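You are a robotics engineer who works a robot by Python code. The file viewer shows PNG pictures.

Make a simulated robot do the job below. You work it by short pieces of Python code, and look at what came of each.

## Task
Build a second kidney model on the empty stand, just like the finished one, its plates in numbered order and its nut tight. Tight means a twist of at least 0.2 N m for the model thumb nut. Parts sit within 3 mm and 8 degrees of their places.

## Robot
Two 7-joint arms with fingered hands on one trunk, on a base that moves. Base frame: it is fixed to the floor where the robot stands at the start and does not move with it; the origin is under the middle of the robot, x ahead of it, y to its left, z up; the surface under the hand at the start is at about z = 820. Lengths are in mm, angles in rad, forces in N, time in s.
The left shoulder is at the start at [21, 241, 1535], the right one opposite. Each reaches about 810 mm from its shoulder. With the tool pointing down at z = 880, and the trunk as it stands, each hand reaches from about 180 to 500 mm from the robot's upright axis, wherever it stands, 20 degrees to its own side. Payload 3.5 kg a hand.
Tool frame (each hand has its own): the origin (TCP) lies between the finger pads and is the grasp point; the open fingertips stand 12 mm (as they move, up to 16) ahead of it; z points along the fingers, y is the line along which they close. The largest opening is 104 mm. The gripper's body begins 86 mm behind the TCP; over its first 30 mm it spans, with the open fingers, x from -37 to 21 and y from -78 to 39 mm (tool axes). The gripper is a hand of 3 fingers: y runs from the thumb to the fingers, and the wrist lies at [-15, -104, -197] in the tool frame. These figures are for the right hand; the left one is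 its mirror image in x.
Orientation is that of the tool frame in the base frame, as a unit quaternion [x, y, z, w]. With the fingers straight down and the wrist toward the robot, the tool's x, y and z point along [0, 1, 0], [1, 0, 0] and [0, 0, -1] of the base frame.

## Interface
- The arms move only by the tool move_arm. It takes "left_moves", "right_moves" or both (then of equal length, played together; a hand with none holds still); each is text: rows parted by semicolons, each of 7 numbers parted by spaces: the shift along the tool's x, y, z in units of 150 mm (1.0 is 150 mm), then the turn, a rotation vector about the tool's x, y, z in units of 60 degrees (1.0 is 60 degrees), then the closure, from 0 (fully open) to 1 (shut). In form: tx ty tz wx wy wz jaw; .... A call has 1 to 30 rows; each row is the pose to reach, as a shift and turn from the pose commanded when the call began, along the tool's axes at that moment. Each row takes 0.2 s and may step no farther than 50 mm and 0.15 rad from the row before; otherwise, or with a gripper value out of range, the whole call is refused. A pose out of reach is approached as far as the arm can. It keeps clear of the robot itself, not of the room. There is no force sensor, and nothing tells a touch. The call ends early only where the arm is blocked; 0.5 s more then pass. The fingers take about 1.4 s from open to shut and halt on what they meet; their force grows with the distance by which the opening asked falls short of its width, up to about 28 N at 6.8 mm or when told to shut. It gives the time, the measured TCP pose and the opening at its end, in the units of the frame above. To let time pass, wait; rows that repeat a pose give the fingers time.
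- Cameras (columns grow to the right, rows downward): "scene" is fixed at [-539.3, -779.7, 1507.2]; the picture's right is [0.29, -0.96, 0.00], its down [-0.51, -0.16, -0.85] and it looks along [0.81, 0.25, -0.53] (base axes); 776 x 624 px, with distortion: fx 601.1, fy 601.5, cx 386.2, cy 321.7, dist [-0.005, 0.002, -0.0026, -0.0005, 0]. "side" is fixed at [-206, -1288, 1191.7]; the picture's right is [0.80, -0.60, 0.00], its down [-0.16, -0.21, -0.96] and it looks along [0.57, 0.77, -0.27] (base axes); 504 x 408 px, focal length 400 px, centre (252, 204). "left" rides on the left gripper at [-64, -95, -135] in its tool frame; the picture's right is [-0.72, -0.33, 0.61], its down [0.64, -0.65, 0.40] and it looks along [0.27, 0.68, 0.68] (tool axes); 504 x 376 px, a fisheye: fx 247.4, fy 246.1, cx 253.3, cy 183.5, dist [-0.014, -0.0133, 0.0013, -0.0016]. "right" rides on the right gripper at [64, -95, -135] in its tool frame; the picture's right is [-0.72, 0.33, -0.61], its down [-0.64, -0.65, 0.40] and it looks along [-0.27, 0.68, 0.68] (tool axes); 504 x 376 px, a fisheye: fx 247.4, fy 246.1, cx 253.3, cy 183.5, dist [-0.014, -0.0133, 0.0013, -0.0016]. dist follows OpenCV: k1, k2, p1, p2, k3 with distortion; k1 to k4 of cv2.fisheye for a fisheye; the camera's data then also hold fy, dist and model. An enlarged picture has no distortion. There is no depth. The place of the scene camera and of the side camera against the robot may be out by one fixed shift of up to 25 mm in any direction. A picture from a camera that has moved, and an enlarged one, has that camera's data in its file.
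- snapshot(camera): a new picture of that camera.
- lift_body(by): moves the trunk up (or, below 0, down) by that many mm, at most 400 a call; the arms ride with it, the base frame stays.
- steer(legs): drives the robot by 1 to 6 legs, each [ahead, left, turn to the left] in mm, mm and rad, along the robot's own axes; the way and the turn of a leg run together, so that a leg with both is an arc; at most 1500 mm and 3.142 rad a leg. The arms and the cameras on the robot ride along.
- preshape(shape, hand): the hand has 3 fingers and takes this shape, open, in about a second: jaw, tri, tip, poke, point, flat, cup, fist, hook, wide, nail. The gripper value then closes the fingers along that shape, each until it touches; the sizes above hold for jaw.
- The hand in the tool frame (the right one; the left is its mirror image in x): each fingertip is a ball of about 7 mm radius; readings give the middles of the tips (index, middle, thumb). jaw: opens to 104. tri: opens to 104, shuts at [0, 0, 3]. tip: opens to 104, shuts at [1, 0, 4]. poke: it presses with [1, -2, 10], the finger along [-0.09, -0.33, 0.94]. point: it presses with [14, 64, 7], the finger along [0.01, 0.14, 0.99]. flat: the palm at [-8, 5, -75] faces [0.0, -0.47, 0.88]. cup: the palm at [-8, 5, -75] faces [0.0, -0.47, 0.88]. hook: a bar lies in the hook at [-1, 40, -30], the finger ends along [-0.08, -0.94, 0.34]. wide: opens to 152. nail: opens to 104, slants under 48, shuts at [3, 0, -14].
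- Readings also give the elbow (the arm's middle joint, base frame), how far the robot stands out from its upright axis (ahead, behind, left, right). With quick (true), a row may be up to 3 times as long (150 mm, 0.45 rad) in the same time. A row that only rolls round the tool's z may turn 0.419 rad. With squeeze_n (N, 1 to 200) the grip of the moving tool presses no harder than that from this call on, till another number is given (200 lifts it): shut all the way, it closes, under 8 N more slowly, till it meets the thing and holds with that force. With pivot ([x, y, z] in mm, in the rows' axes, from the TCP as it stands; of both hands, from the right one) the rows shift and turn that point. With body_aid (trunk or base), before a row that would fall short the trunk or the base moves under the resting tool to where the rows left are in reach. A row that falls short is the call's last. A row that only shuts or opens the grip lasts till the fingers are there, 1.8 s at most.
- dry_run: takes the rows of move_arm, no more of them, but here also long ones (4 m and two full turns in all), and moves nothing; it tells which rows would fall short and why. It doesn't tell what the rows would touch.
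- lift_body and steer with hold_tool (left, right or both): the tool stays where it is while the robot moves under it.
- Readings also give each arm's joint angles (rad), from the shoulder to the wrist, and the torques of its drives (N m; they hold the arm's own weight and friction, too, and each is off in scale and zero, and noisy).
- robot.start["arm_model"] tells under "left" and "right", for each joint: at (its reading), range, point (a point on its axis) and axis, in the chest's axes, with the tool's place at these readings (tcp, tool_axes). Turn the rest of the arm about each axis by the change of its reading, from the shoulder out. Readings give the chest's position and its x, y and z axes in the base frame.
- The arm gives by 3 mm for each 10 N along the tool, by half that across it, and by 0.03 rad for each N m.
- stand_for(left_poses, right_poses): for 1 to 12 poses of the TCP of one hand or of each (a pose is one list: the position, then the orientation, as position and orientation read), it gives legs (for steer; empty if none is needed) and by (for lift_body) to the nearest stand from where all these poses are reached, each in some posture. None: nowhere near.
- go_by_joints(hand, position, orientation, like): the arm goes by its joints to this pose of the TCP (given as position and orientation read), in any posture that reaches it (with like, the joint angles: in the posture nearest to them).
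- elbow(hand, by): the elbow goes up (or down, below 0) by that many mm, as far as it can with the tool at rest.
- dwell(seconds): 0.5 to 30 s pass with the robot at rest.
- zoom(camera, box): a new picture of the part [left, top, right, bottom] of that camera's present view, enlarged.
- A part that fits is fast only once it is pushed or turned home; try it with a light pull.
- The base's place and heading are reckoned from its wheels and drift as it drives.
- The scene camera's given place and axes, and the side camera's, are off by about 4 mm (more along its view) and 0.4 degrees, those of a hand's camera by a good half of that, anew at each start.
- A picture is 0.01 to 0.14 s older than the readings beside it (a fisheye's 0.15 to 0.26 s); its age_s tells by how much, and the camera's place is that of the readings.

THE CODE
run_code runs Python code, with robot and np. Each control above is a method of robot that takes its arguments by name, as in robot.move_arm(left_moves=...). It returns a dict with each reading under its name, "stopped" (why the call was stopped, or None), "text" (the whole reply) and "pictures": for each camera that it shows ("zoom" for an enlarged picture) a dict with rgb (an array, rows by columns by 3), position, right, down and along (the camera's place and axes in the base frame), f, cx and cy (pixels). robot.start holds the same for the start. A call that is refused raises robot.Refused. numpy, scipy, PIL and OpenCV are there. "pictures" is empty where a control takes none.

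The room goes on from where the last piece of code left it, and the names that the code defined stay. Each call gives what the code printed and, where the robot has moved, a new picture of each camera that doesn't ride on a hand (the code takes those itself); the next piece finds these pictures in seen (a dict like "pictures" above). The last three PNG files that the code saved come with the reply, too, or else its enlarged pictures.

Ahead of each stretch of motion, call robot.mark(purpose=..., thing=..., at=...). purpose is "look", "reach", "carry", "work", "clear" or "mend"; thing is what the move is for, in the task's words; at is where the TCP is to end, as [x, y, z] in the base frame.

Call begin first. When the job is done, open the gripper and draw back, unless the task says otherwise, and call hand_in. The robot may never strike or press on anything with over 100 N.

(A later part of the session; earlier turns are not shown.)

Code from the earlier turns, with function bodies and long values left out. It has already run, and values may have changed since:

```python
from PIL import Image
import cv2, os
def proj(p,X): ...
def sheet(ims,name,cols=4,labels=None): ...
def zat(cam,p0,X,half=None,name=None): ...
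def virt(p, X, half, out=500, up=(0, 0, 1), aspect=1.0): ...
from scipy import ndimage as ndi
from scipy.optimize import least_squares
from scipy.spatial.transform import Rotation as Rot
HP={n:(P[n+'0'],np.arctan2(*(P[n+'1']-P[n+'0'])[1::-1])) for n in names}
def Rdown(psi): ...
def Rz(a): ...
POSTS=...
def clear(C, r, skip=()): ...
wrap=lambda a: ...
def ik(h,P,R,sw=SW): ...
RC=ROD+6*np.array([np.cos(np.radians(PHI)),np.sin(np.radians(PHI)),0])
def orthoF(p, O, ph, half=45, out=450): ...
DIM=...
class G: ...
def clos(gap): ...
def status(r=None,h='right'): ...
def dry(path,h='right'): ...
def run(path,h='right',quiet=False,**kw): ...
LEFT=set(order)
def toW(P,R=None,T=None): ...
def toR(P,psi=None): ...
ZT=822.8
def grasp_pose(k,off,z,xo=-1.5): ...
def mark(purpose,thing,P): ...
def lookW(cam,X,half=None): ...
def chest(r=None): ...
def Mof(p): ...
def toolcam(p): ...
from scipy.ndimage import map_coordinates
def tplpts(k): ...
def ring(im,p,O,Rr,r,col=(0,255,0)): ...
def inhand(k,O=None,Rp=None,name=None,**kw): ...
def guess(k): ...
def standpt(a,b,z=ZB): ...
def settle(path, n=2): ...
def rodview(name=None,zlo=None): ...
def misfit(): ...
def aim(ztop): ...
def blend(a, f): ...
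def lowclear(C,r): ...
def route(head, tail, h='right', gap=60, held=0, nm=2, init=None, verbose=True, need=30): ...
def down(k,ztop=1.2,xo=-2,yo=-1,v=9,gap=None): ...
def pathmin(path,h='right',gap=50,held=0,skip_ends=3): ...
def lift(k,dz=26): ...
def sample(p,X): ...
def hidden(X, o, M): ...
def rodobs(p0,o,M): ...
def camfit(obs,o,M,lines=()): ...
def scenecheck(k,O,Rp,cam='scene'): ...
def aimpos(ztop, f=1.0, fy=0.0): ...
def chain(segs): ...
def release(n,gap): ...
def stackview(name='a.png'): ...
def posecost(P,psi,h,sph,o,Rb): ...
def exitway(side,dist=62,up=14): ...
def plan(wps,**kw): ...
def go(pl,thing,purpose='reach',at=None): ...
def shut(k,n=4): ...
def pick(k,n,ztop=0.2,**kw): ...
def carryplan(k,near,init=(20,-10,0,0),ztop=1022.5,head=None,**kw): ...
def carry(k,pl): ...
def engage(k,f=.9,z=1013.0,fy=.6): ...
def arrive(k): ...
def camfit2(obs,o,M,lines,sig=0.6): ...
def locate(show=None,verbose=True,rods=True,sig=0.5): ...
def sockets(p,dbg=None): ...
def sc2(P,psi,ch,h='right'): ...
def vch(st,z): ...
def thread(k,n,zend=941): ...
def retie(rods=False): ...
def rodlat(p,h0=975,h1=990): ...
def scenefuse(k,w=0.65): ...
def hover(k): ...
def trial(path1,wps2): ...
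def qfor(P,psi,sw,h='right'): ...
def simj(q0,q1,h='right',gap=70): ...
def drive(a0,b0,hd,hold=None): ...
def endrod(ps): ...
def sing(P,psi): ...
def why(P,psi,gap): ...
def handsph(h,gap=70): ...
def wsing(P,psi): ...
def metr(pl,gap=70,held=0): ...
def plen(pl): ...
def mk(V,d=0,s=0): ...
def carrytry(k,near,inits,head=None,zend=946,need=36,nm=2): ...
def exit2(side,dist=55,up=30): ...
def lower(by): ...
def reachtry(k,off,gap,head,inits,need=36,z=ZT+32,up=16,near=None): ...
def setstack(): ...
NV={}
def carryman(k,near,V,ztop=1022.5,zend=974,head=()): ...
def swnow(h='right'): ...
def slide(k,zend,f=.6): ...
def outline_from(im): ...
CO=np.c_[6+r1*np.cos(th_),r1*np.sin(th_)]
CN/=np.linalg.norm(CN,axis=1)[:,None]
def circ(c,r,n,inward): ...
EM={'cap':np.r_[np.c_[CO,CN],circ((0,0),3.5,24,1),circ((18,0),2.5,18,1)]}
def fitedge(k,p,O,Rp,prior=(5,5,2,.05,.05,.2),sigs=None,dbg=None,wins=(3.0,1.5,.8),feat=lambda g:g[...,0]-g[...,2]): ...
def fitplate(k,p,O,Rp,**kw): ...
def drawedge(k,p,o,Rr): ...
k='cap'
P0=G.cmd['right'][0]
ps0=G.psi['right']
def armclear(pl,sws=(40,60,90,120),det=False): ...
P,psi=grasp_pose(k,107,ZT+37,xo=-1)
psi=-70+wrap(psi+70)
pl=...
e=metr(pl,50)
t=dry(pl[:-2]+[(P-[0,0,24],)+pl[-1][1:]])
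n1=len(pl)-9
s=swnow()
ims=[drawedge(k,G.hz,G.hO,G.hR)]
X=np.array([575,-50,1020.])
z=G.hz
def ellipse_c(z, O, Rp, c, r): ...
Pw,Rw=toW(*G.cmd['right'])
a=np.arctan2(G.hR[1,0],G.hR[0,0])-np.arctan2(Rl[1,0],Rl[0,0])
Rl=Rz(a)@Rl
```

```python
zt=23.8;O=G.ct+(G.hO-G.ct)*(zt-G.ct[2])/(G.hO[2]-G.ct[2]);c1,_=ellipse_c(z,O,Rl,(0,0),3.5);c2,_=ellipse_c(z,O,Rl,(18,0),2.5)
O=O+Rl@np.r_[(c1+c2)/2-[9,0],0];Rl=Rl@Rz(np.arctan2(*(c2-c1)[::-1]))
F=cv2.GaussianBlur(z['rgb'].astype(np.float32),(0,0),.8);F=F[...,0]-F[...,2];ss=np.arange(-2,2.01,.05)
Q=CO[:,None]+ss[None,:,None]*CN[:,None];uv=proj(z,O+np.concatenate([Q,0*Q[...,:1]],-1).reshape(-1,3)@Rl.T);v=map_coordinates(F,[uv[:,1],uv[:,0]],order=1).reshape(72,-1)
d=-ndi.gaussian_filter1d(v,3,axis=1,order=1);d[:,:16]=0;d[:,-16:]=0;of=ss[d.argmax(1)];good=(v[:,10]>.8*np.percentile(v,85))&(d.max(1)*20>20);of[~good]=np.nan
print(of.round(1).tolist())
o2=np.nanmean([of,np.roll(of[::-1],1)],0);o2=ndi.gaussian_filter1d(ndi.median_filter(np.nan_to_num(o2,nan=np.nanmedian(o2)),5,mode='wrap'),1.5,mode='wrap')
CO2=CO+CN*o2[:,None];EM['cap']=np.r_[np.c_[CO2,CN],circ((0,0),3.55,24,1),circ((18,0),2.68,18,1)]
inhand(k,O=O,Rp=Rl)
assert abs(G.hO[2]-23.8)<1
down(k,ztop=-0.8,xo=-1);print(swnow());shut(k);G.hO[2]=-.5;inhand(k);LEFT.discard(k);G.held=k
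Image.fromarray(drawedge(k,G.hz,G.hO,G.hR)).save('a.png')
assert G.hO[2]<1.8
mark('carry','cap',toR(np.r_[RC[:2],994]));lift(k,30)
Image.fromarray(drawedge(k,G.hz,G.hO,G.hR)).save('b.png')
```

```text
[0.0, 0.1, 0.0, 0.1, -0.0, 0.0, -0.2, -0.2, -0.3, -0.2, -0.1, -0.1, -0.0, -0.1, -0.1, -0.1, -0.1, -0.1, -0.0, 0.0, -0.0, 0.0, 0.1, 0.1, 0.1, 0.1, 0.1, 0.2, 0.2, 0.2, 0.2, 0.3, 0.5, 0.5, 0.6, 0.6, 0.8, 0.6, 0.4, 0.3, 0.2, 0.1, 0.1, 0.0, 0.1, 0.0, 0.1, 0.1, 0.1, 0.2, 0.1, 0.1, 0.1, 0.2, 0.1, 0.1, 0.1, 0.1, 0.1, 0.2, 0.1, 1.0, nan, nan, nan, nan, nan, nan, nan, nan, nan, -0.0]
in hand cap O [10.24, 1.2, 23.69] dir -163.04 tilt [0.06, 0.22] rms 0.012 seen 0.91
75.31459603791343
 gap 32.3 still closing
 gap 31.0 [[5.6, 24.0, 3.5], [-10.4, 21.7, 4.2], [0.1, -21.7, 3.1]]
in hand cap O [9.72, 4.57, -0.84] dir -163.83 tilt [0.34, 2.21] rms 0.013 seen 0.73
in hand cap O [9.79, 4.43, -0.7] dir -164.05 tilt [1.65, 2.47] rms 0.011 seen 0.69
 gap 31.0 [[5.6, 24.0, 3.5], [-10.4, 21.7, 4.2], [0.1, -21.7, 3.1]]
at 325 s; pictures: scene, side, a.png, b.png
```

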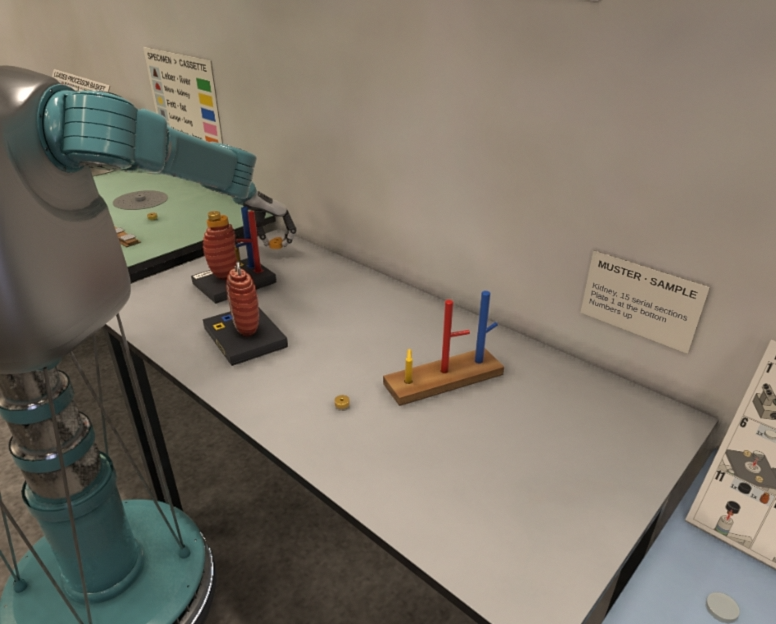

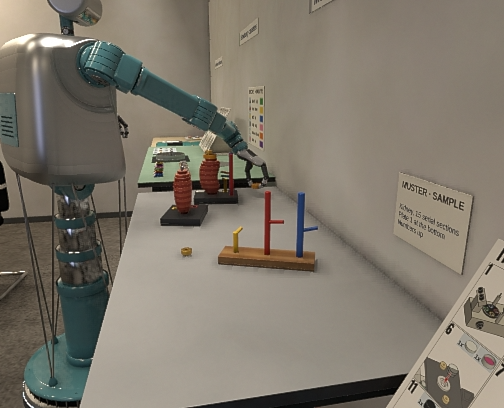

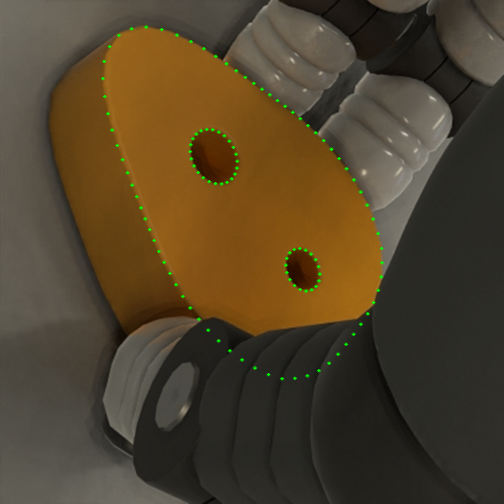

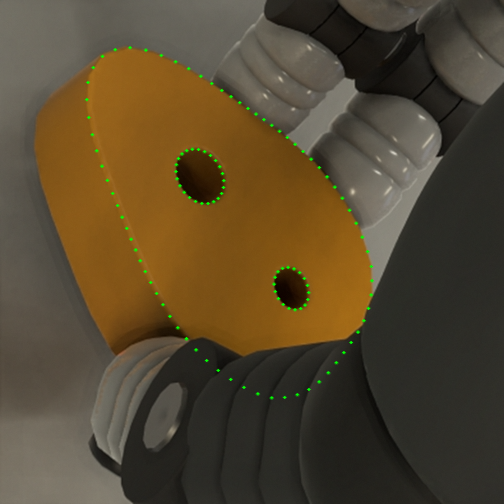

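```python
P0=G.cmd['right'][0];ps0=G.psi['right']
pl=carryman(k,157,[(598,-190,1028,-8),(470,-222,1052,75),(385,-212,1056,125)],ztop=1027.3,zend=995,head=[(P0+[0,0,32],ps0),(P0+[-12,-14,85],ps0+5)]);a=armclear(pl,(60,75,90,120));print(a)
e=metr(pl,34,24);assert e[:-7,1].min()>27 and a[1].min()>30
t=dry(pl);assert t.startswith('every'),t
n1=len(pl)-30
if n1>0: run(pl[:n1],quiet=True);pl=pl[n1:]
run(pl);print(swnow());hover(k)
O=G.Pw+G.Rw@G.hO;X=O-[0,0,12]
sheet([drawedge(k,G.hz,G.hO,G.hR),rodview()]+[drawedge(k,virt(lookW(c,X,40),X,32,out=504),O,G.Rw@G.hR) for c in ('scene','side')],'a.png',2)
```

```text
33 540 every row is in reach right fingertips at the last pose, as now bent (base frame): [[304.0, -203.0, 989.0], [3
[[544 532 500 460 427 400 378 362 350 342 338 337 339 344 349 354 359 364 367 368 367 364 359 353 345 335 324 311 302 304 304 304 304]
 [ 36  46  55  48  49  47  54  65  67  70  76  84  90  94 100 108 116 123 116 107  97  85  74  63  53  44  37  29  19   8   5   5   5]
 [ 33  62 102 127 143 155 163 170 173 176 180 185 191 195 199 201 200 198 197 196 196 196 196 196 196 195 193 189 180 168 165 165 165]
 [364 364 355 341 313 287 266 250 239 231 227 227 229 233 238 244 249 254 257 258 257 254 248 236 225 214 201 189 181 180 180 180 180]
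 [ 31  49  87  80  81  88 100 115 128 137 146 155 198 170 176 181 185 187 188 186 187 186 184 181 177 207 202 195 185 176 174 174 174]]
[[ 44  64  87  81  83  91 103 115 126 137 147 156 164 172 178 183 186 188 185 184 184 186 183 180 176 171 165 158 149 143 141 141 141]
 [ 53  75 105 126 134 145 155 165 173 181 190 197 203 206 202 197 192 188 185 184 184 186 189 195 202 211 205 196 185 176 174 174 174]
 [ 60  84 112 129 141 157 175 193 209 211 214 214 210 206 202 197 192 188 185 184 184 186 189 195 202 211 222 215 203 193 191 191 191]
 [ 66  88 112 129 141 157 175 193 211 215 215 214 210 206 202 197 192 188 185 184 184 186 189 195 202 211 222 218 206 195 193 193 193]]
t 331.7 stop None P [ 327.4 -206.5 1024. ] yaw 157.24 tilt [-1.75, -0.47] gap 31.0 tips [[5.6, 24.0, 3.5], [-10.4, 21.7, 4.2], [0.1, -21.7, 3.1]] 
   q [1.098, 1.529, -1.243, 2.227, 2.046, -1.651, -1.908] elb [234.7, -417.0, 1268.5] chest [96.8, 105.9, 1281.6] base [70.5, 103.6, 0.147]
93.54973616511207
in hand cap O [9.87, 4.7, -0.07] dir -163.55 tilt [2.55, 2.62] rms 0.013 seen 0.77
 cam off [-0.04, -0.39, -0.46] [-0.08, -0.01, -0.04] rms 0.008 sd [0.6, 0.7] ['blue', 'red'] rod pts 0 stand [322.68, -217.62] 50.9
 scene: sideways -0.08, hand camera -0.28 (rod -0.30 q 43, rms 0.026 seen 0.64) used
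 big hole off [-0.54, 0.01] top z 1025.9 yaw off -0.62 tilt [-1.75, 0.73]
at 332 s; pictures: scene, side, a.png
```

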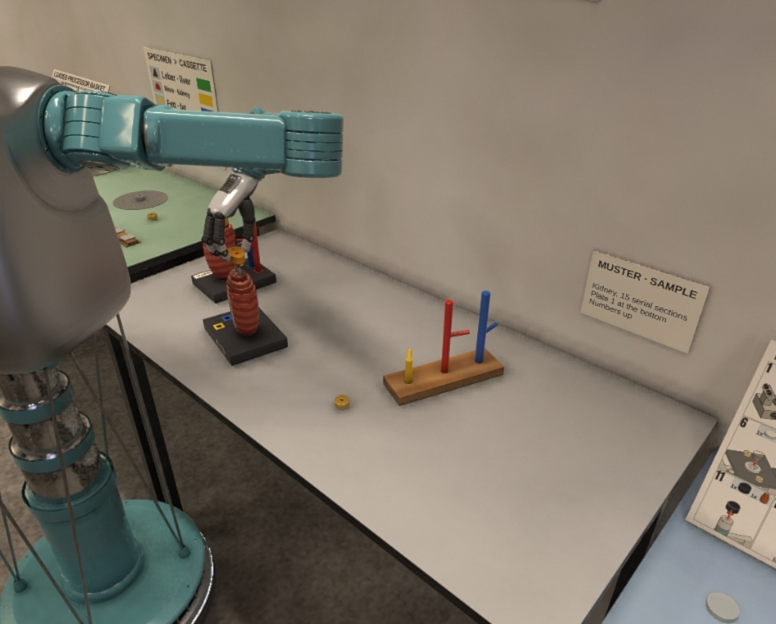

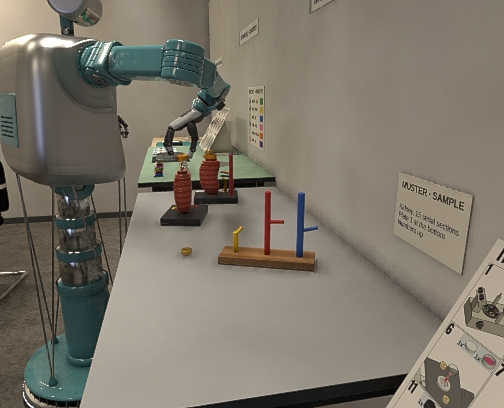

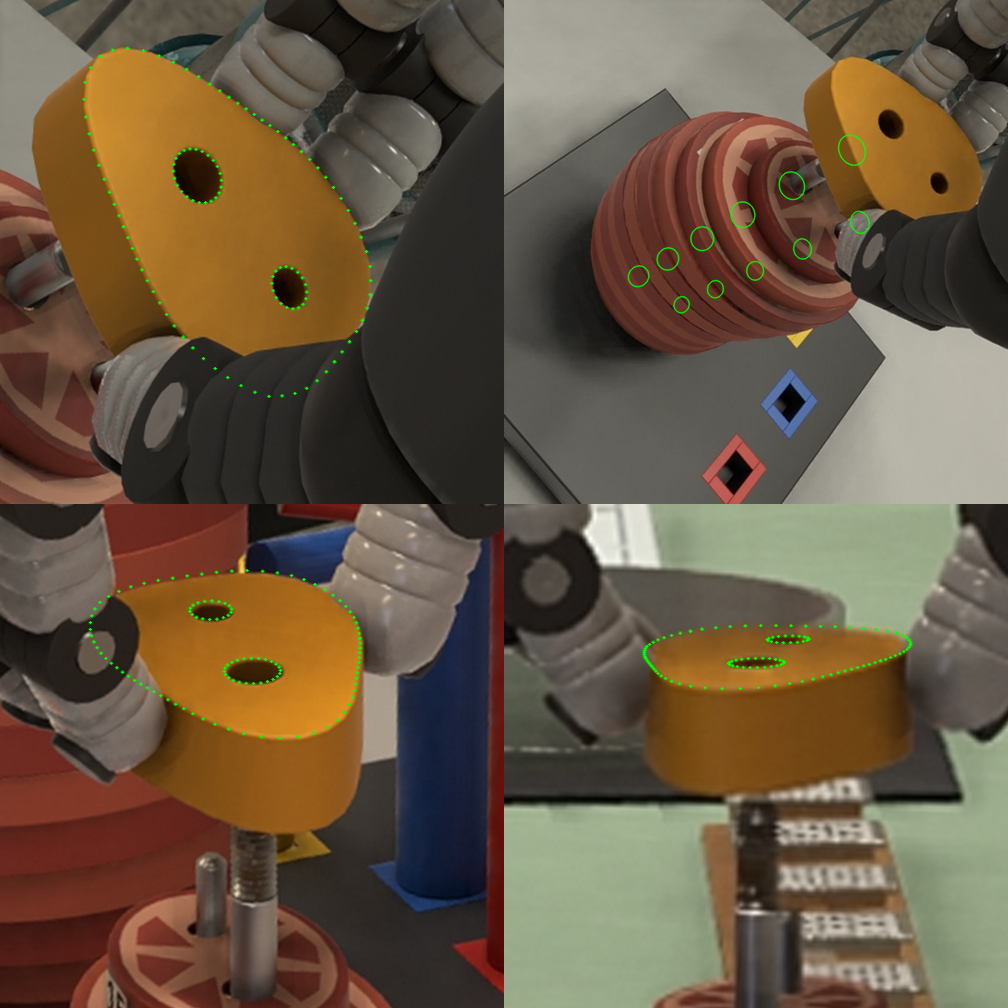

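```python
pl=chain([([aimpos(1023.5,.7,.6)],dict(v=6,ease=1)),([aimpos(1017,.7,.6)],dict(v=4,ease=1,hold=2))])
h0=(G.hO.copy(),G.hR.copy());run(pl,quiet=True);hover(k)
O=G.Pw+G.Rw@G.hO;dz=G.hO[2]-h0[0][2];dt=np.degrees(np.linalg.norm(G.hR[:,2]-h0[1][:,2]));print(dz,dt)
assert dz>-1.2 and dt<2.5 and O[2]<1019
pl=chain([([aimpos(1006,.5,.5)],dict(v=6,ease=1)),([aimpos(994.8,.5,.5)],dict(v=5,ease=1))])
run(pl,quiet=True);inhand(k)
X=standpt(5,0,990);sheet([drawedge(k,G.hz,G.hO,G.hR),virt(lookW('side',X),X,40,out=504)['rgb'],virt(lookW('scene',X),X,40,out=504)['rgb']],'a.png',3)
```

```text
in hand cap O [9.9, 4.59, -0.2] dir -163.64 tilt [2.43, 2.6] rms 0.012 seen 0.77
 cam off [0.01, -0.45, -0.04] [-0.05, -0.01, 0.06] rms 0.005 sd [0.6, 0.69] ['blue', 'red'] rod pts 0 stand [322.68, -217.59] 50.87
 scene: sideways 0.04, hand camera -0.38 (rod -0.35 q 35, rms 0.018 seen 0.67) used
 big hole off [-0.31, -0.02] top z 1017.6 yaw off -0.03 tilt [-1.68, 0.7]
-0.12806625730609209 0.11519611966723488
in hand cap O [9.6, 4.66, -1.27] dir -163.65 tilt [-1.32, 1.26] rms 0.014 seen 0.70
at 334 s; pictures: scene, side, a.png
```

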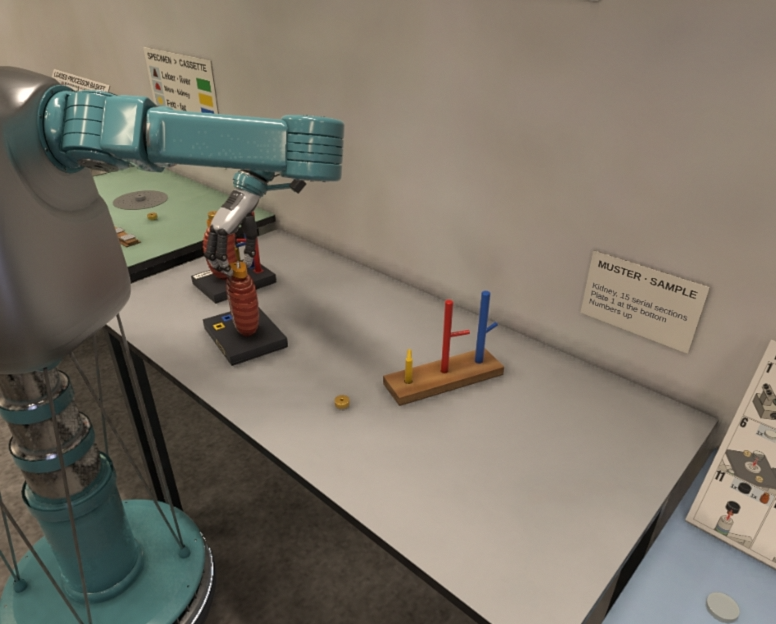

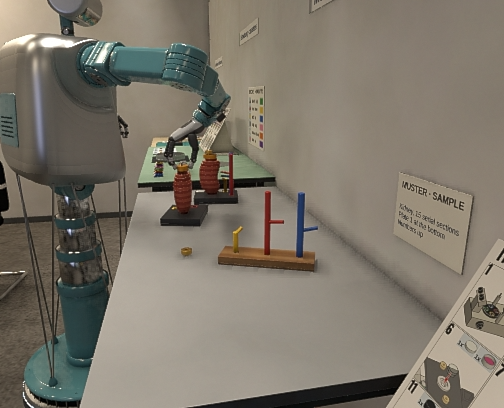

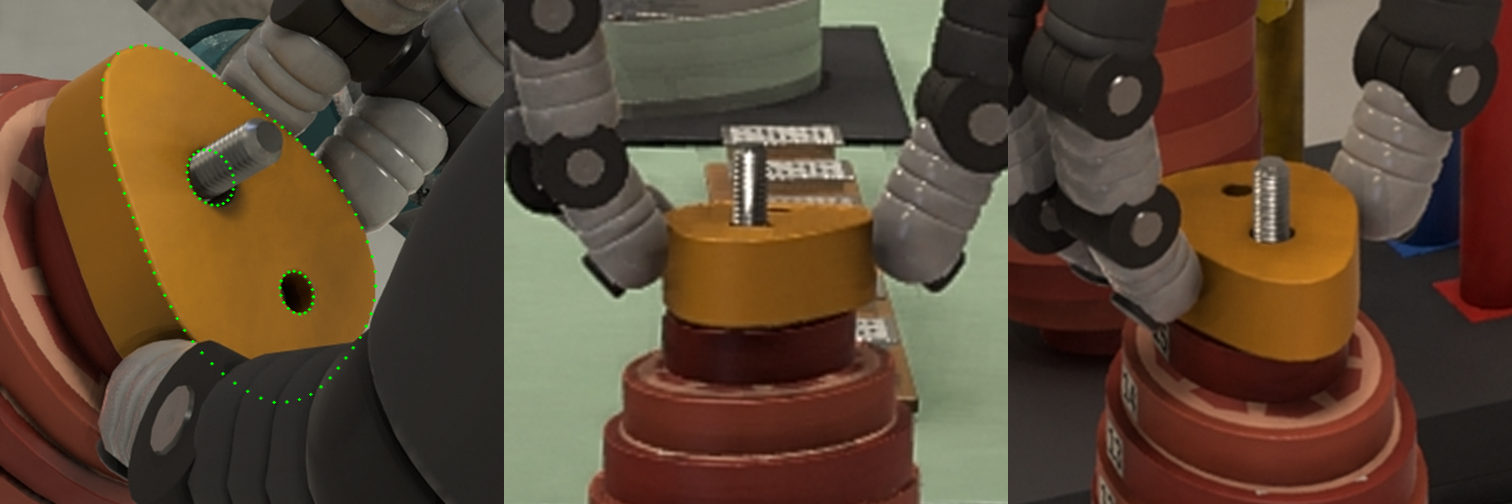

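```python
release(16,50); status(); 
X=standpt(5,0,985);ims=[virt(lookW('side',X),X,45,out=504)['rgb'],virt(lookW('scene',X),X,45,out=504)['rgb']]
# nut top view from the stored hand picture and the scene
Xn=np.array([200,-467,837.5])
for c in ('right','scene'): ims.append(orthoF(NV[c],Xn,0,half=20,out=504))
sheet(ims,'a.png',2)
YS=np.arange(-120,286,15);print('      '+''.join('%4d'%y for y in YS))
for z in (1282,1350,1400,1450,1500,1534):
    ch=vch((70.5,103.6,8.4),z)
    print('%-6d'%z+''.join((lambda s:'%4d'%s if s>0 else '   .')(sc2(toR(np.r_[G.rod[:2],1010]),y,ch)) for y in YS))
print('nut');print('%-6d'%1282+''.join((lambda s:'%4d'%s if s>0 else '   .')(sc2(toR(Xn),y,vch((70.5,103.6,8.4),1282))) for y in YS))
```

```text
t 335.6 stop None P [ 329.5 -206.3  993.1] yaw 157.56 tilt [-1.68, -0.57] gap 48.4 tips [[6.5, 31.3, 3.9], [-12.5, 31.3, 3.8], [-0.1, -31.8, 2.9]] 
   q [1.035, 1.496, -1.285, 2.194, 1.969, -1.588, -1.95] elb [242.1, -418.0, 1258.8] chest [96.7, 106.0, 1281.6] base [70.5, 103.6, 0.147]
      -120-105 -90 -75 -60 -45 -30 -15   0  15  30  45  60  75  90 105 120 135 150 165 180 195 210 225 240 255 270 285
1282     .   .   .   .   .   .   .   .   .   .   .   .   1   8  15  21  25  27  27  26  22  17  11   4   .   .   .   .
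1350    11   3   .   .   .   .   .   .   .   .   .   6  14  21  28  34  38  40  40  39  36  32  26  19  11   3   .   .
1400    24  16   4   2   .   .   .   .   .   4  11  18  26  33  40  45  49  51  52  51  48  44  38  31  24  16   4   2
1450    28  16  11  19  14  11  11  12  15  20  27  34  41  48  54  59  63  66  66  65  62  57  47  38  28  16  11  19
1500    23  12  21  37  33  30  30  31  34  38  44  51  58  58  71  76  80  83  81  70  60  51  42  33  23  12  21  37
1534    20  15  31  43  47  44  43  44  44  44  49  54  61  67  84  89  93  86  75  65  55  46  37  29  20  15  31  43
nut
1282    37  43  41  37  34  35  40  47  52  50  46  43  36  31  32  27  30  17   5   .   5  13  19  25  37  43  41  37
at 336 s; pictures: scene, side, a.png
```

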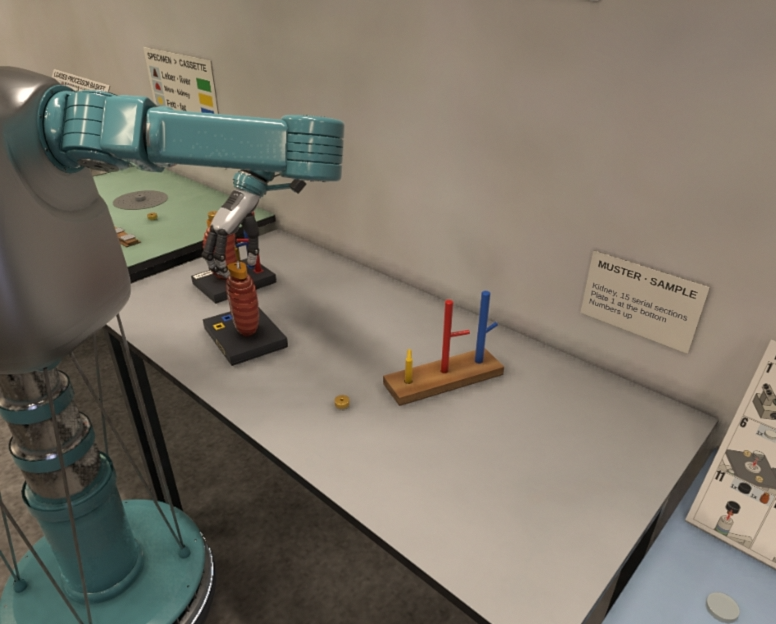

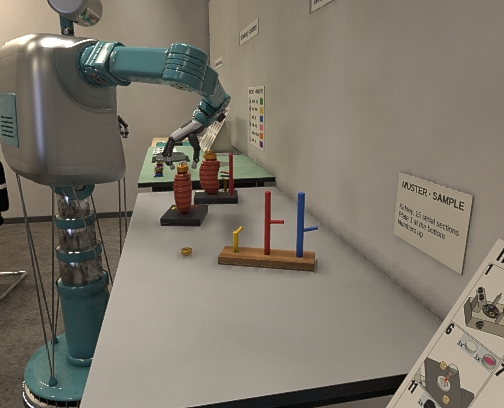

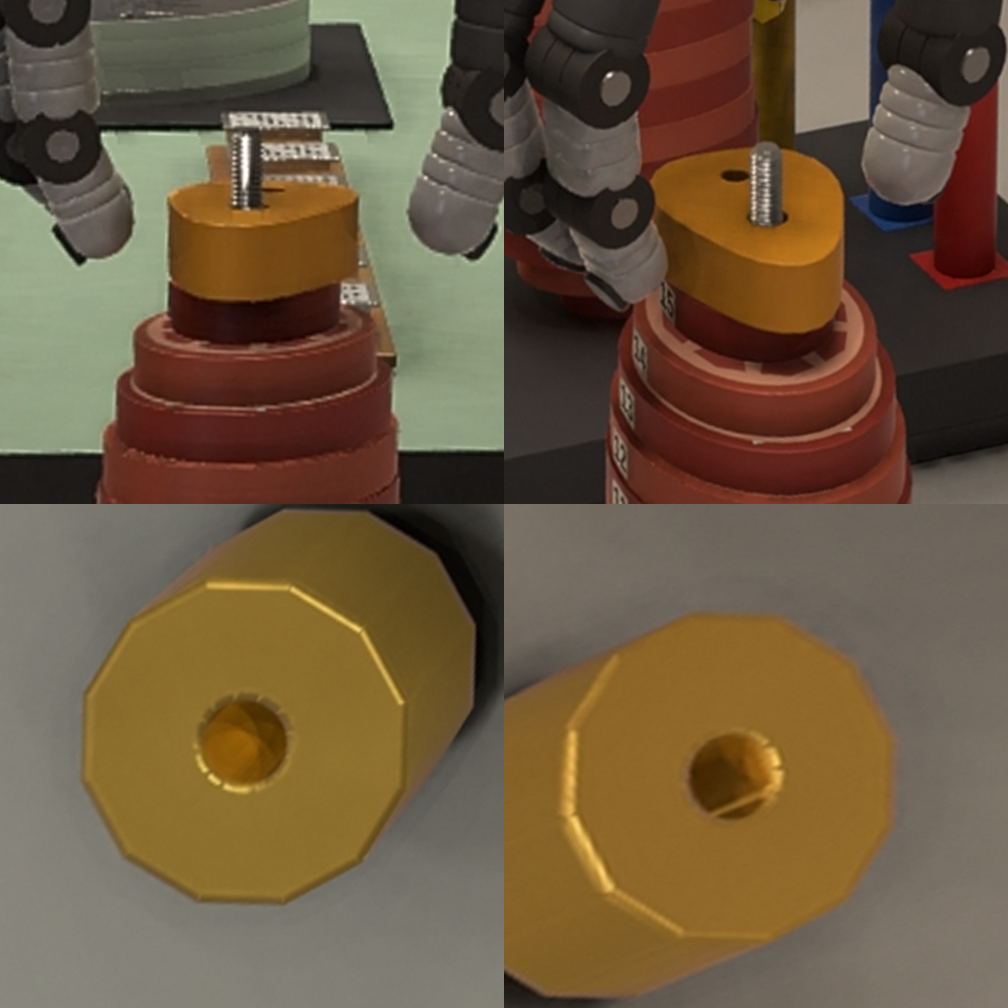

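```python
HP['nut']=(np.array([198.9,-468.,837.]),np.radians(-1.));DIM['nut']=(0,13.2,13.2);k='nut'
POSTS['stack']=(standpt(3,0)[0],standpt(3,0)[1],965,36);POSTS['stacktop']=(standpt(5,0)[0],standpt(5,0)[1],994,26)
P,psi=grasp_pose(k,120,ZT+37,xo=-2);print(P,psi,why(toW(P)-[0,0,24],psi,44))
P0=G.cmd['right'][0];ps0=G.psi['right']
pl=settle(plan([(P0+[-2,-4,16],ps0,(-1.5,-.5)),(P0+[-16,-38,26],ps0-4,(-1,-.3)),(np.array([262,-350,975.]),135),(P+[6,12,32],psi+2),(P,psi)],jaw=clos(44),jspan=(.4,.7)))
e=metr(pl,48);print(len(pl),dry(pl[:-2]+[(P-[0,0,24],)+pl[-1][1:]])[:80]);print(e.round().astype(int).T[:3]);print(armclear(pl,(75,100,130)))
assert e[3:,1].min()>20
go(pl,'nut',at=P-[0,0,24]);print(swnow());guess(k);print(G.hO,np.degrees(np.arctan2(G.hR[1,0],G.hR[0,0])))
def handpic(C,half=42):
    p0=toolcam(robot.snapshot(camera='right')['pictures']['right']);return toolcam(zat('right',p0,C,half))
G.hz=handpic(G.hO,36);Image.fromarray(G.hz['rgb']).resize((1008,1008),Image.LANCZOS).save('a.png')
```

```text
[ 197.7 -465.3  858.5] 119.4515528955199 [('wall', 296.0, 13)]
14 every row is in reach
right fingertips at the last pose, as now bent (base frame
[[307 305 312 328 349 373 400 429 460 480 487 489 489 489]
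 [  3  14  26  52  74 104 133 104  83  70  63  61  61  61]
 [150 161 159 148 139 123 104  81  53  29  18  16  16  16]]
[[161 175 186 193 200 200 161 125  92  71  64  62  62  62]
 [176 185 190 193 200 200 161 125  92  71  64  62  62  62]
 [176 185 190 193 200 200 161 125  92  71  64  62  62  62]]
t 338.5 stop None P [ 195.8 -466.   856.7] yaw 119.43 tilt [0.28, -0.16] gap 43.6 tips [[6.0, 29.0, 4.4], [-10.3, 29.0, 3.5], [-0.2, -30.1, 3.0]] 
   q [1.031, 1.773, -2.136, 1.354, 2.471, -1.141, -2.96] elb [159.7, -430.2, 1287.9] chest [96.6, 106.5, 1280.9] base [70.5, 103.6, 0.147]
swivel 140.0
149.98368327686055
[-2.  -0.  22.8] -149.99999999999997
at 339 s; pictures: scene, side, a.png
```

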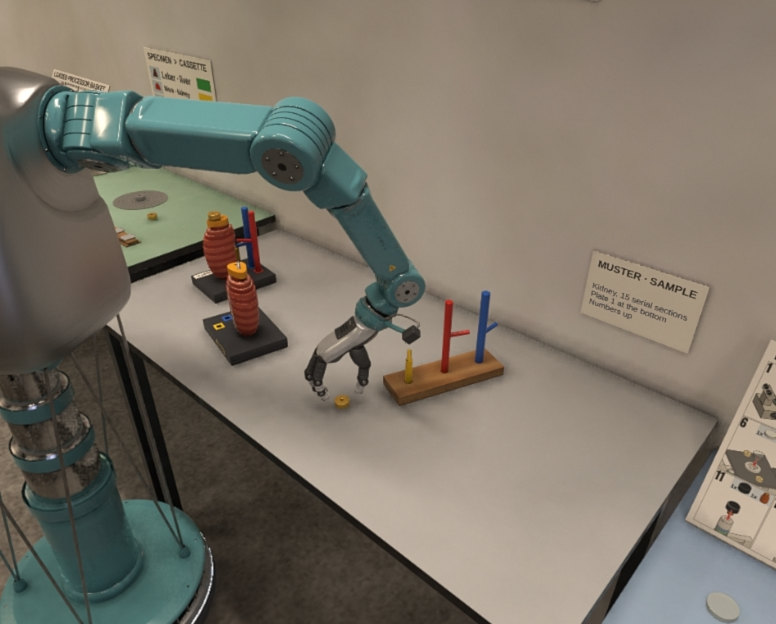

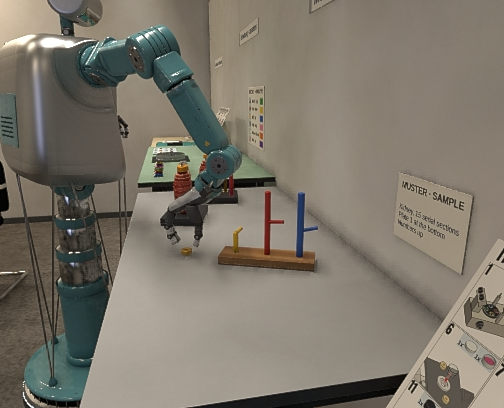

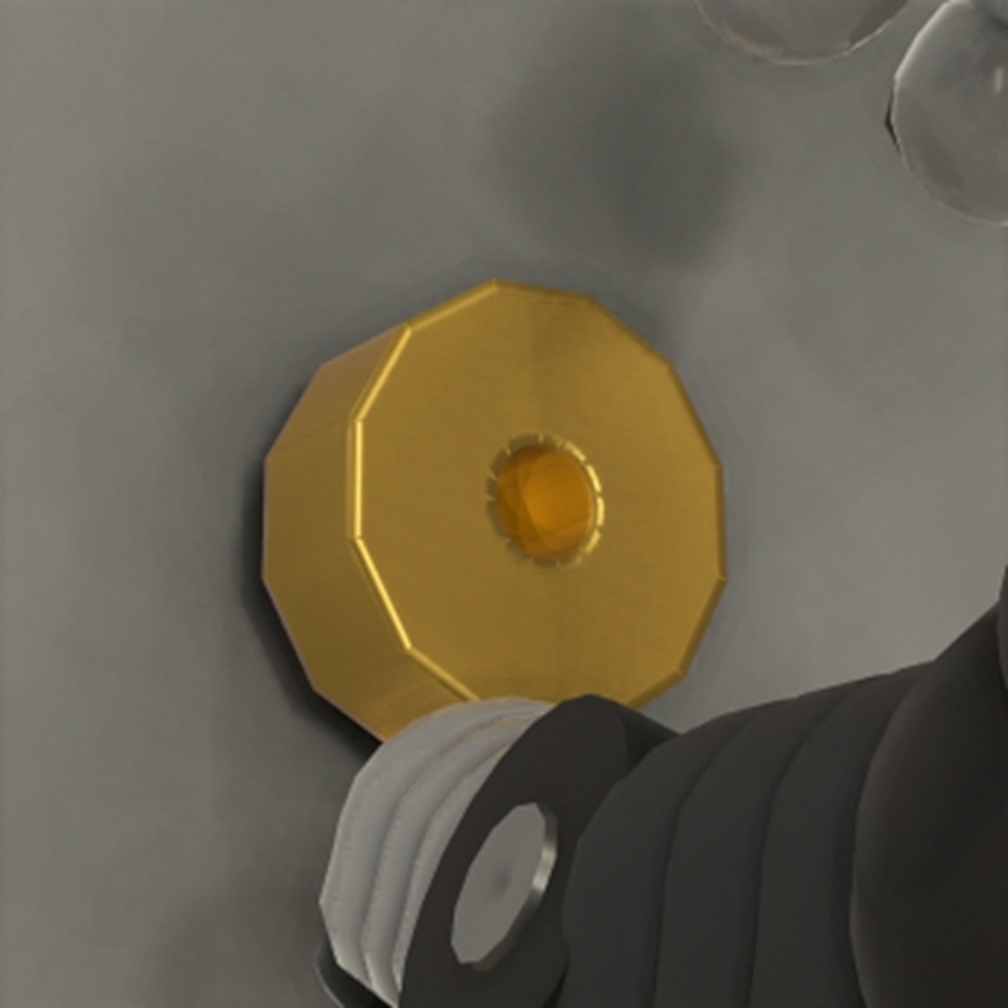

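```python
from scipy.spatial import ConvexHull
NUT=dict(R=13.25,T=10.6)
def nutverts(R=None,T=None):
    R=R or NUT['R'];T=T or NUT['T'];t=np.radians(15+30*np.arange(12));u=np.c_[np.cos(t),np.sin(t)]
    return np.r_[np.c_[R*u,np.full(12,-.25)],np.c_[R*u,np.full(12,-T)]]
def nutobs(p,O,Rp,w,V=None):
    V=nutverts() if V is None else V;uv=proj(p,O+V@Rp.T);h=ConvexHull(uv).vertices;px=p['f']/np.linalg.norm(O-p['position']);g=cv2.GaussianBlur(p['rgb'].astype(np.float32),(0,0),.7);c=uv.mean(0);out=[]
    ss=np.arange(-w-.8,w+.81,.04)
    for a,b in zip(h,np.roll(h,-1)):
        d=uv[b]-uv[a];L=np.linalg.norm(d)/px
        if L<1.5: continue
        n=np.array([d[1],-d[0]])/np.linalg.norm(d);n*=np.sign(n@(uv[a]-c))
        for f in np.linspace(.15,.85,max(2,int(L/1.0))):
            U=uv[a]+f*d+ss[:,None]*px*n;v=np.stack([map_coordinates(g[...,j],[U[:,1],U[:,0]],order=1,mode='nearest') for j in range(3)],1)
            yel=((v[:,1]-v[:,2])/(v[:,1]+1)>.25)&(v[:,1]/(v[:,0]+1)>.66)&(v[:,1]/(v[:,0]+1)<.97)&(v[:,0]>45)
            gr=np.linalg.norm(ndi.gaussian_filter1d(v,2.5,axis=0,order=1),axis=1)*25
            gr=gr*np.r_[np.zeros(18),yel[:-18]]*np.r_[~yel[15:],np.zeros(15)];gr[:20]=0;gr[-20:]=0;i=gr.argmax()
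            if gr[i]>18 and 20<i<len(ss)-21: out.append((a,b,U[i],px))
    return out
def nutres(p,O,Rp,ob,V):
    uv=proj(p,O+V@Rp.T);c=uv.mean(0);a=uv[[o[0] for o in ob]];d=uv[[o[1] for o in ob]]-a;n=np.c_[d[:,1],-d[:,0]]/np.linalg.norm(d,axis=1)[:,None];n*=np.sign(((a-c)*n).sum(1))[:,None]
    return ((np.array([o[2] for o in ob])-a)*n).sum(1)/ob[0][3]
def fitnut(ps,O,Rp,prior=(5,5,2,.05,.05,.3),wins=(2.5,1.2,.6,.5),size=False,**kw):
    ps=ps if isinstance(ps,list) else [ps];x=np.zeros(8);pose=lambda x:(O+Rp@x[:3],Rp@Rot.from_rotvec(x[3:6]).as_matrix());Vx=lambda x:nutverts(NUT['R']+x[6],NUT['T']+x[7])
    for w in wins:
        obs=[nutobs(p,*pose(x),w,Vx(x)) for p in ps]
        f=lambda x:np.r_[np.concatenate([nutres(p,*pose(x),ob,Vx(x))/(.1*max(1,w*1.5)) for p,ob in zip(ps,obs) if ob]),x/np.r_[prior,(1,1) if size else (1e-3,1e-3)]]
        x=least_squares(f,x,x_scale=[1,1,1,.03,.03,.03,1,1],loss='cauchy').x
    e=f(x)[:-8]*.1;G.nx=x
    return pose(x)+(np.median(abs(e))/4,(abs(e)<.25).sum()/70/len(ps))
def drawnut(p,O,Rp,col=(0,255,0)):
    im=p['rgb'].copy();uv=proj(p,O+nutverts()@Rp.T);h=ConvexHull(uv).vertices
    cv2.polylines(im,[(uv[h]*16).astype(np.int32),(uv[:12]*16).astype(np.int32)],True,col,1,cv2.LINE_AA,4);ring(im,p,O,Rp,3.4,col);return im
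o,Rr,e,fr=fitnut([NV['scene'],NV['side']],HP['nut'][0],Rz(HP['nut'][1]),prior=(5,5,2,.002,.002,.3),size=True);print(o.round(2),np.degrees(np.arctan2(Rr[1,0],Rr[0,0])),e,fr,G.nx[6:].round(2))
NUT['R']+=G.nx[6];NUT['T']+=G.nx[7];HP['nut']=(o,np.arctan2(Rr[1,0],Rr[0,0]));guess(k);e0=G.hO.copy()
ims=[drawnut(virt(NV[c],o-[0,0,5],22,out=504),o,Rr) for c in ('scene','side')]
o,Rr,e,fr=fitnut(G.hz,G.hO,G.hR,prior=(5,5,3,.03,.03,.3));print(o.round(2),e0,np.degrees(np.arctan2(Rr[1,0],Rr[0,0])),np.degrees(Rr[:2,2]),e,fr,NUT)
sheet(ims+[drawnut(G.hz,o,Rr)],'a.png',3)
```

```text
[ 199.  -468.2  836.8] -1.9762504080249725 0.013283855240593542 0.9642857142857143 [ 0.2 -0.3]
[-2.8 -0.2 22. ] [-2.  -0.3 23. ] -149.03846382026012 [-0.2 -0.3] 0.0041109991846281085 0.9 {'R': 13.433343095552953, 'T': 10.254447480179328}
at 339 s; pictures: a.png
```

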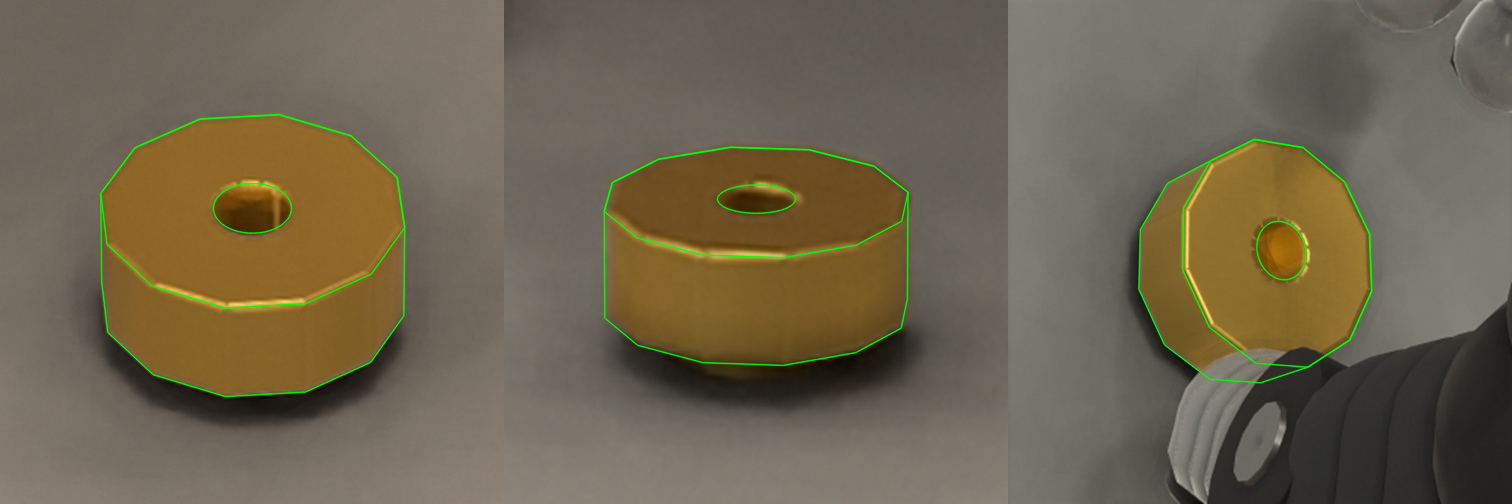

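```python
G.hO,G.hR=o,Rr
def innut(**kw):
    G.hz=handpic(G.hO+[0,0,4],36);o,Rr,e,fr=fitnut(G.hz,G.hO,G.hR,**kw);G.hO,G.hR=o,Rr
    print('nut in hand',o.round(2).tolist(),'dir %.2f'%np.degrees(np.arctan2(Rr[1,0],Rr[0,0])),'tilt',np.degrees(Rr[:2,2]).round(2).tolist(),'rms %.3f seen %.2f'%(e,fr));G.him=drawnut(G.hz,o,Rr)
down(k,ztop=-0.8,xo=-2.3,yo=0);shut(k);innut();G.held=k;im0=G.him
assert -3<G.hO[2]<1.5
mark('carry','nut',toR(np.r_[G.rod[:2],1020]))
P0,R0=G.cmd['right'];run(plan([(P0+[0,0,20],G.psi['right'])],v=10,ease=2,hold=1),quiet=True);innut();status()
X=toW(G.cmd['right'][0]);sheet([im0,G.him]+[virt(lookW(c,X,45),X,35,out=504)['rgb'] for c in ('scene','side')],'a.png',2)
```

```text
gap 16.3 [[5.0, 12.3, 3.8], [-11.1, 13.8, 4.7], [0.5, -22.4, 3.4]]
nut in hand [-2.76, -4.15, 0.01] dir -152.90 tilt [-0.85, -0.32] rms 0.005 seen 0.59
nut in hand [-3.32, -3.68, -0.08] dir -155.24 tilt [0.81, 0.46] rms 0.006 seen 0.51
t 342.5 stop None P [ 197.2 -466.2  854.9] yaw 119.43 tilt [0.28, -0.16] gap 16.4 tips [[6.2, 11.3, 4.7], [-11.1, 13.8, 4.7], [-0.8, -22.5, 2.9]] 
   q [1.072, 1.766, -2.169, 1.344, 2.466, -1.143, -2.957] elb [160.4, -430.3, 1285.6] chest [96.6, 106.5, 1280.9] base [70.5, 103.6, 0.147]
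at 342 s; pictures: scene, side, a.png
```

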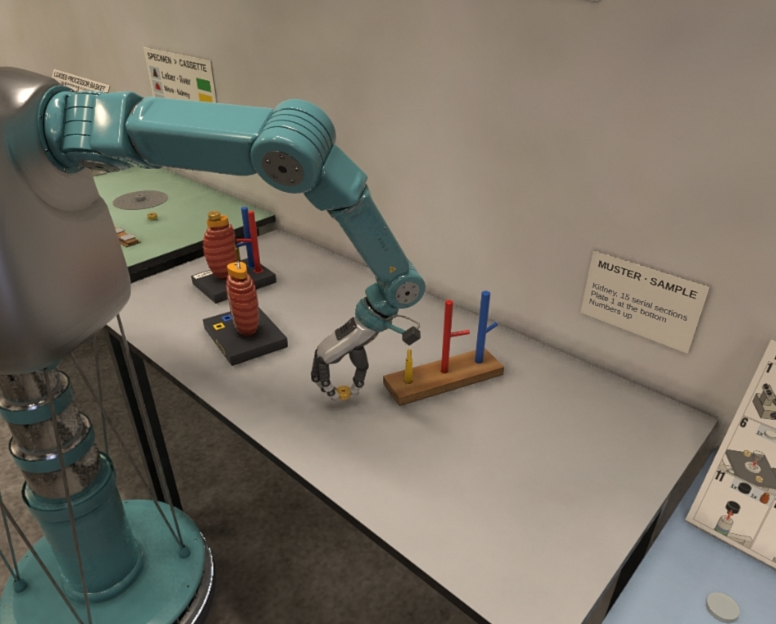

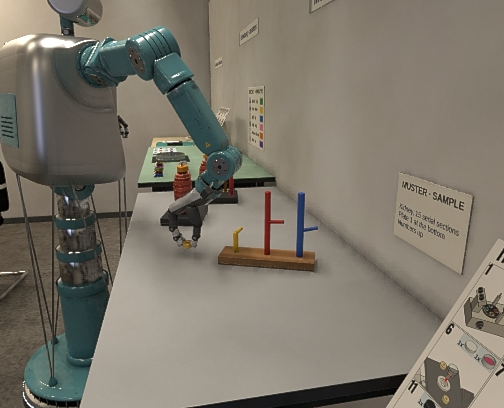

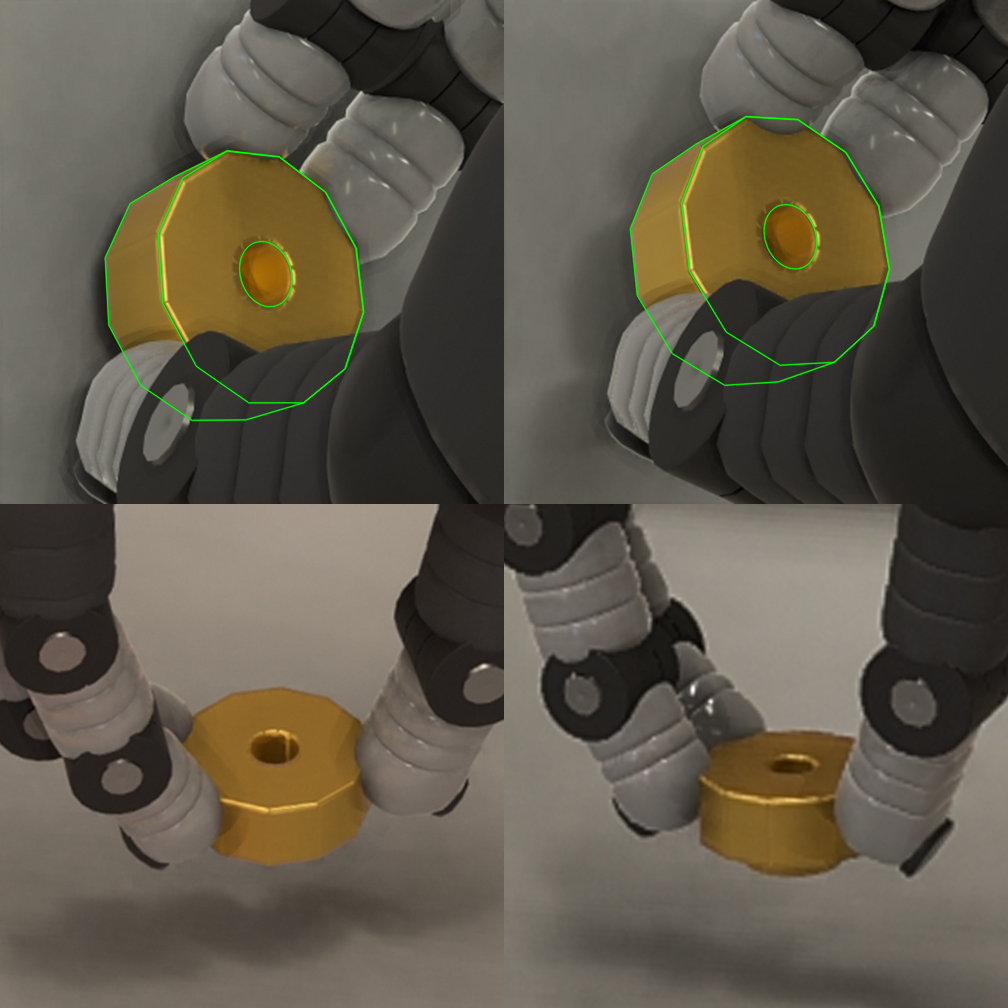

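```python
lower(215);innut()
def carrynut(psi,ztop=1027.5,V=()):
    Rw=Rz(G.T[3])@Rdown(psi);P=toR(np.r_[G.rod[:2],ztop]-Rw@G.hO);P0=G.cmd['right'][0];ps0=G.psi['right']
    return settle(plan([((P0+P)/2*[1,1,0]+[0,0,1066],(ps0+psi)/2),(P+[0,0,16],psi),(P,psi)]))
def rollpath(P,a,b,n): return [(P,Rdown(x),1.0,x) for x in np.linspace(a,b,n+1)[1:]]
for ps in (150,180,200,220,240):
    pl=carrynut(ps);q=[pl[i] for i in np.linspace(0,len(pl)-1,10).round().astype(int)];t=dry(q+rollpath(pl[-1][0]-[0,0,15],ps,ps-380,19))
    print(ps,len(pl),dry(pl)[:40].replace('\n',' '),'|',t[:170].replace('\n',' '))
```

```text
None chest 1280.9 -> [71.3, 102.3, 1495.1]
right [ -0.2  -0.2 214.3] [-0.   0.1 -0. ]
left [ -0.7   0.1 213.8] [0.1 0.2 0. ]
t 345.9 stop None P [ 197.  -466.4 1069.2] yaw 119.43 tilt [0.17, -0.19] gap 16.4 tips [[6.2, 11.3, 4.7], [-11.1, 13.8, 4.7], [-0.4, -22.1, 3.7]] 
   q [0.731, 1.71, -1.915, 1.325, 2.529, -1.138, -2.946] elb [156.1, -434.6, 1500.2] chest [71.3, 102.3, 1495.1] base [70.6, 103.6, 0.147]
(array([-1.3, -1.1, -1.5]), array([-0.2, -0.2, -0. ]))
nut in hand [-3.39, -3.54, 0.13] dir -154.91 tilt [0.71, 0.61] rms 0.005 seen 0.50
150 12 every row is in reach right fingertips a | right hand would fall short: row 24, 25, 26, 27, 28, 29 (row 24: the arm would meet the robot's body; short by 0.0 mm and 0.157 rad; another posture of the arm reaches th
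180 13 every row is in reach right fingertips a | right hand would fall short: row 26, 27, 28, 29 (row 26: the arm would meet the robot's body; short by 0.0 mm and 0.314 rad; another posture of the arm reaches the last p
200 15 every row is in reach right fingertips a | right hand would fall short: row 27, 28, 29 (row 27: the arm would meet the robot's body; short by 0.0 mm and 0.314 rad; another posture of the arm reaches the last pose;
220 18 every row is in reach right fingertips a | right hand would fall short: row 28, 29 (row 28: the arm would meet the robot's body; short by 0.0 mm and 0.314 rad; another posture of the arm reaches the last pose; wit
240 20 every row is in reach right fingertips a | right hand would fall short: row 29 (row 29: the arm would meet the robot's body; short by 0.0 mm and 0.314 rad; another posture of the arm reaches the last pose; with bo
at 346 s; pictures: scene, side, 1508_zoom.png
```

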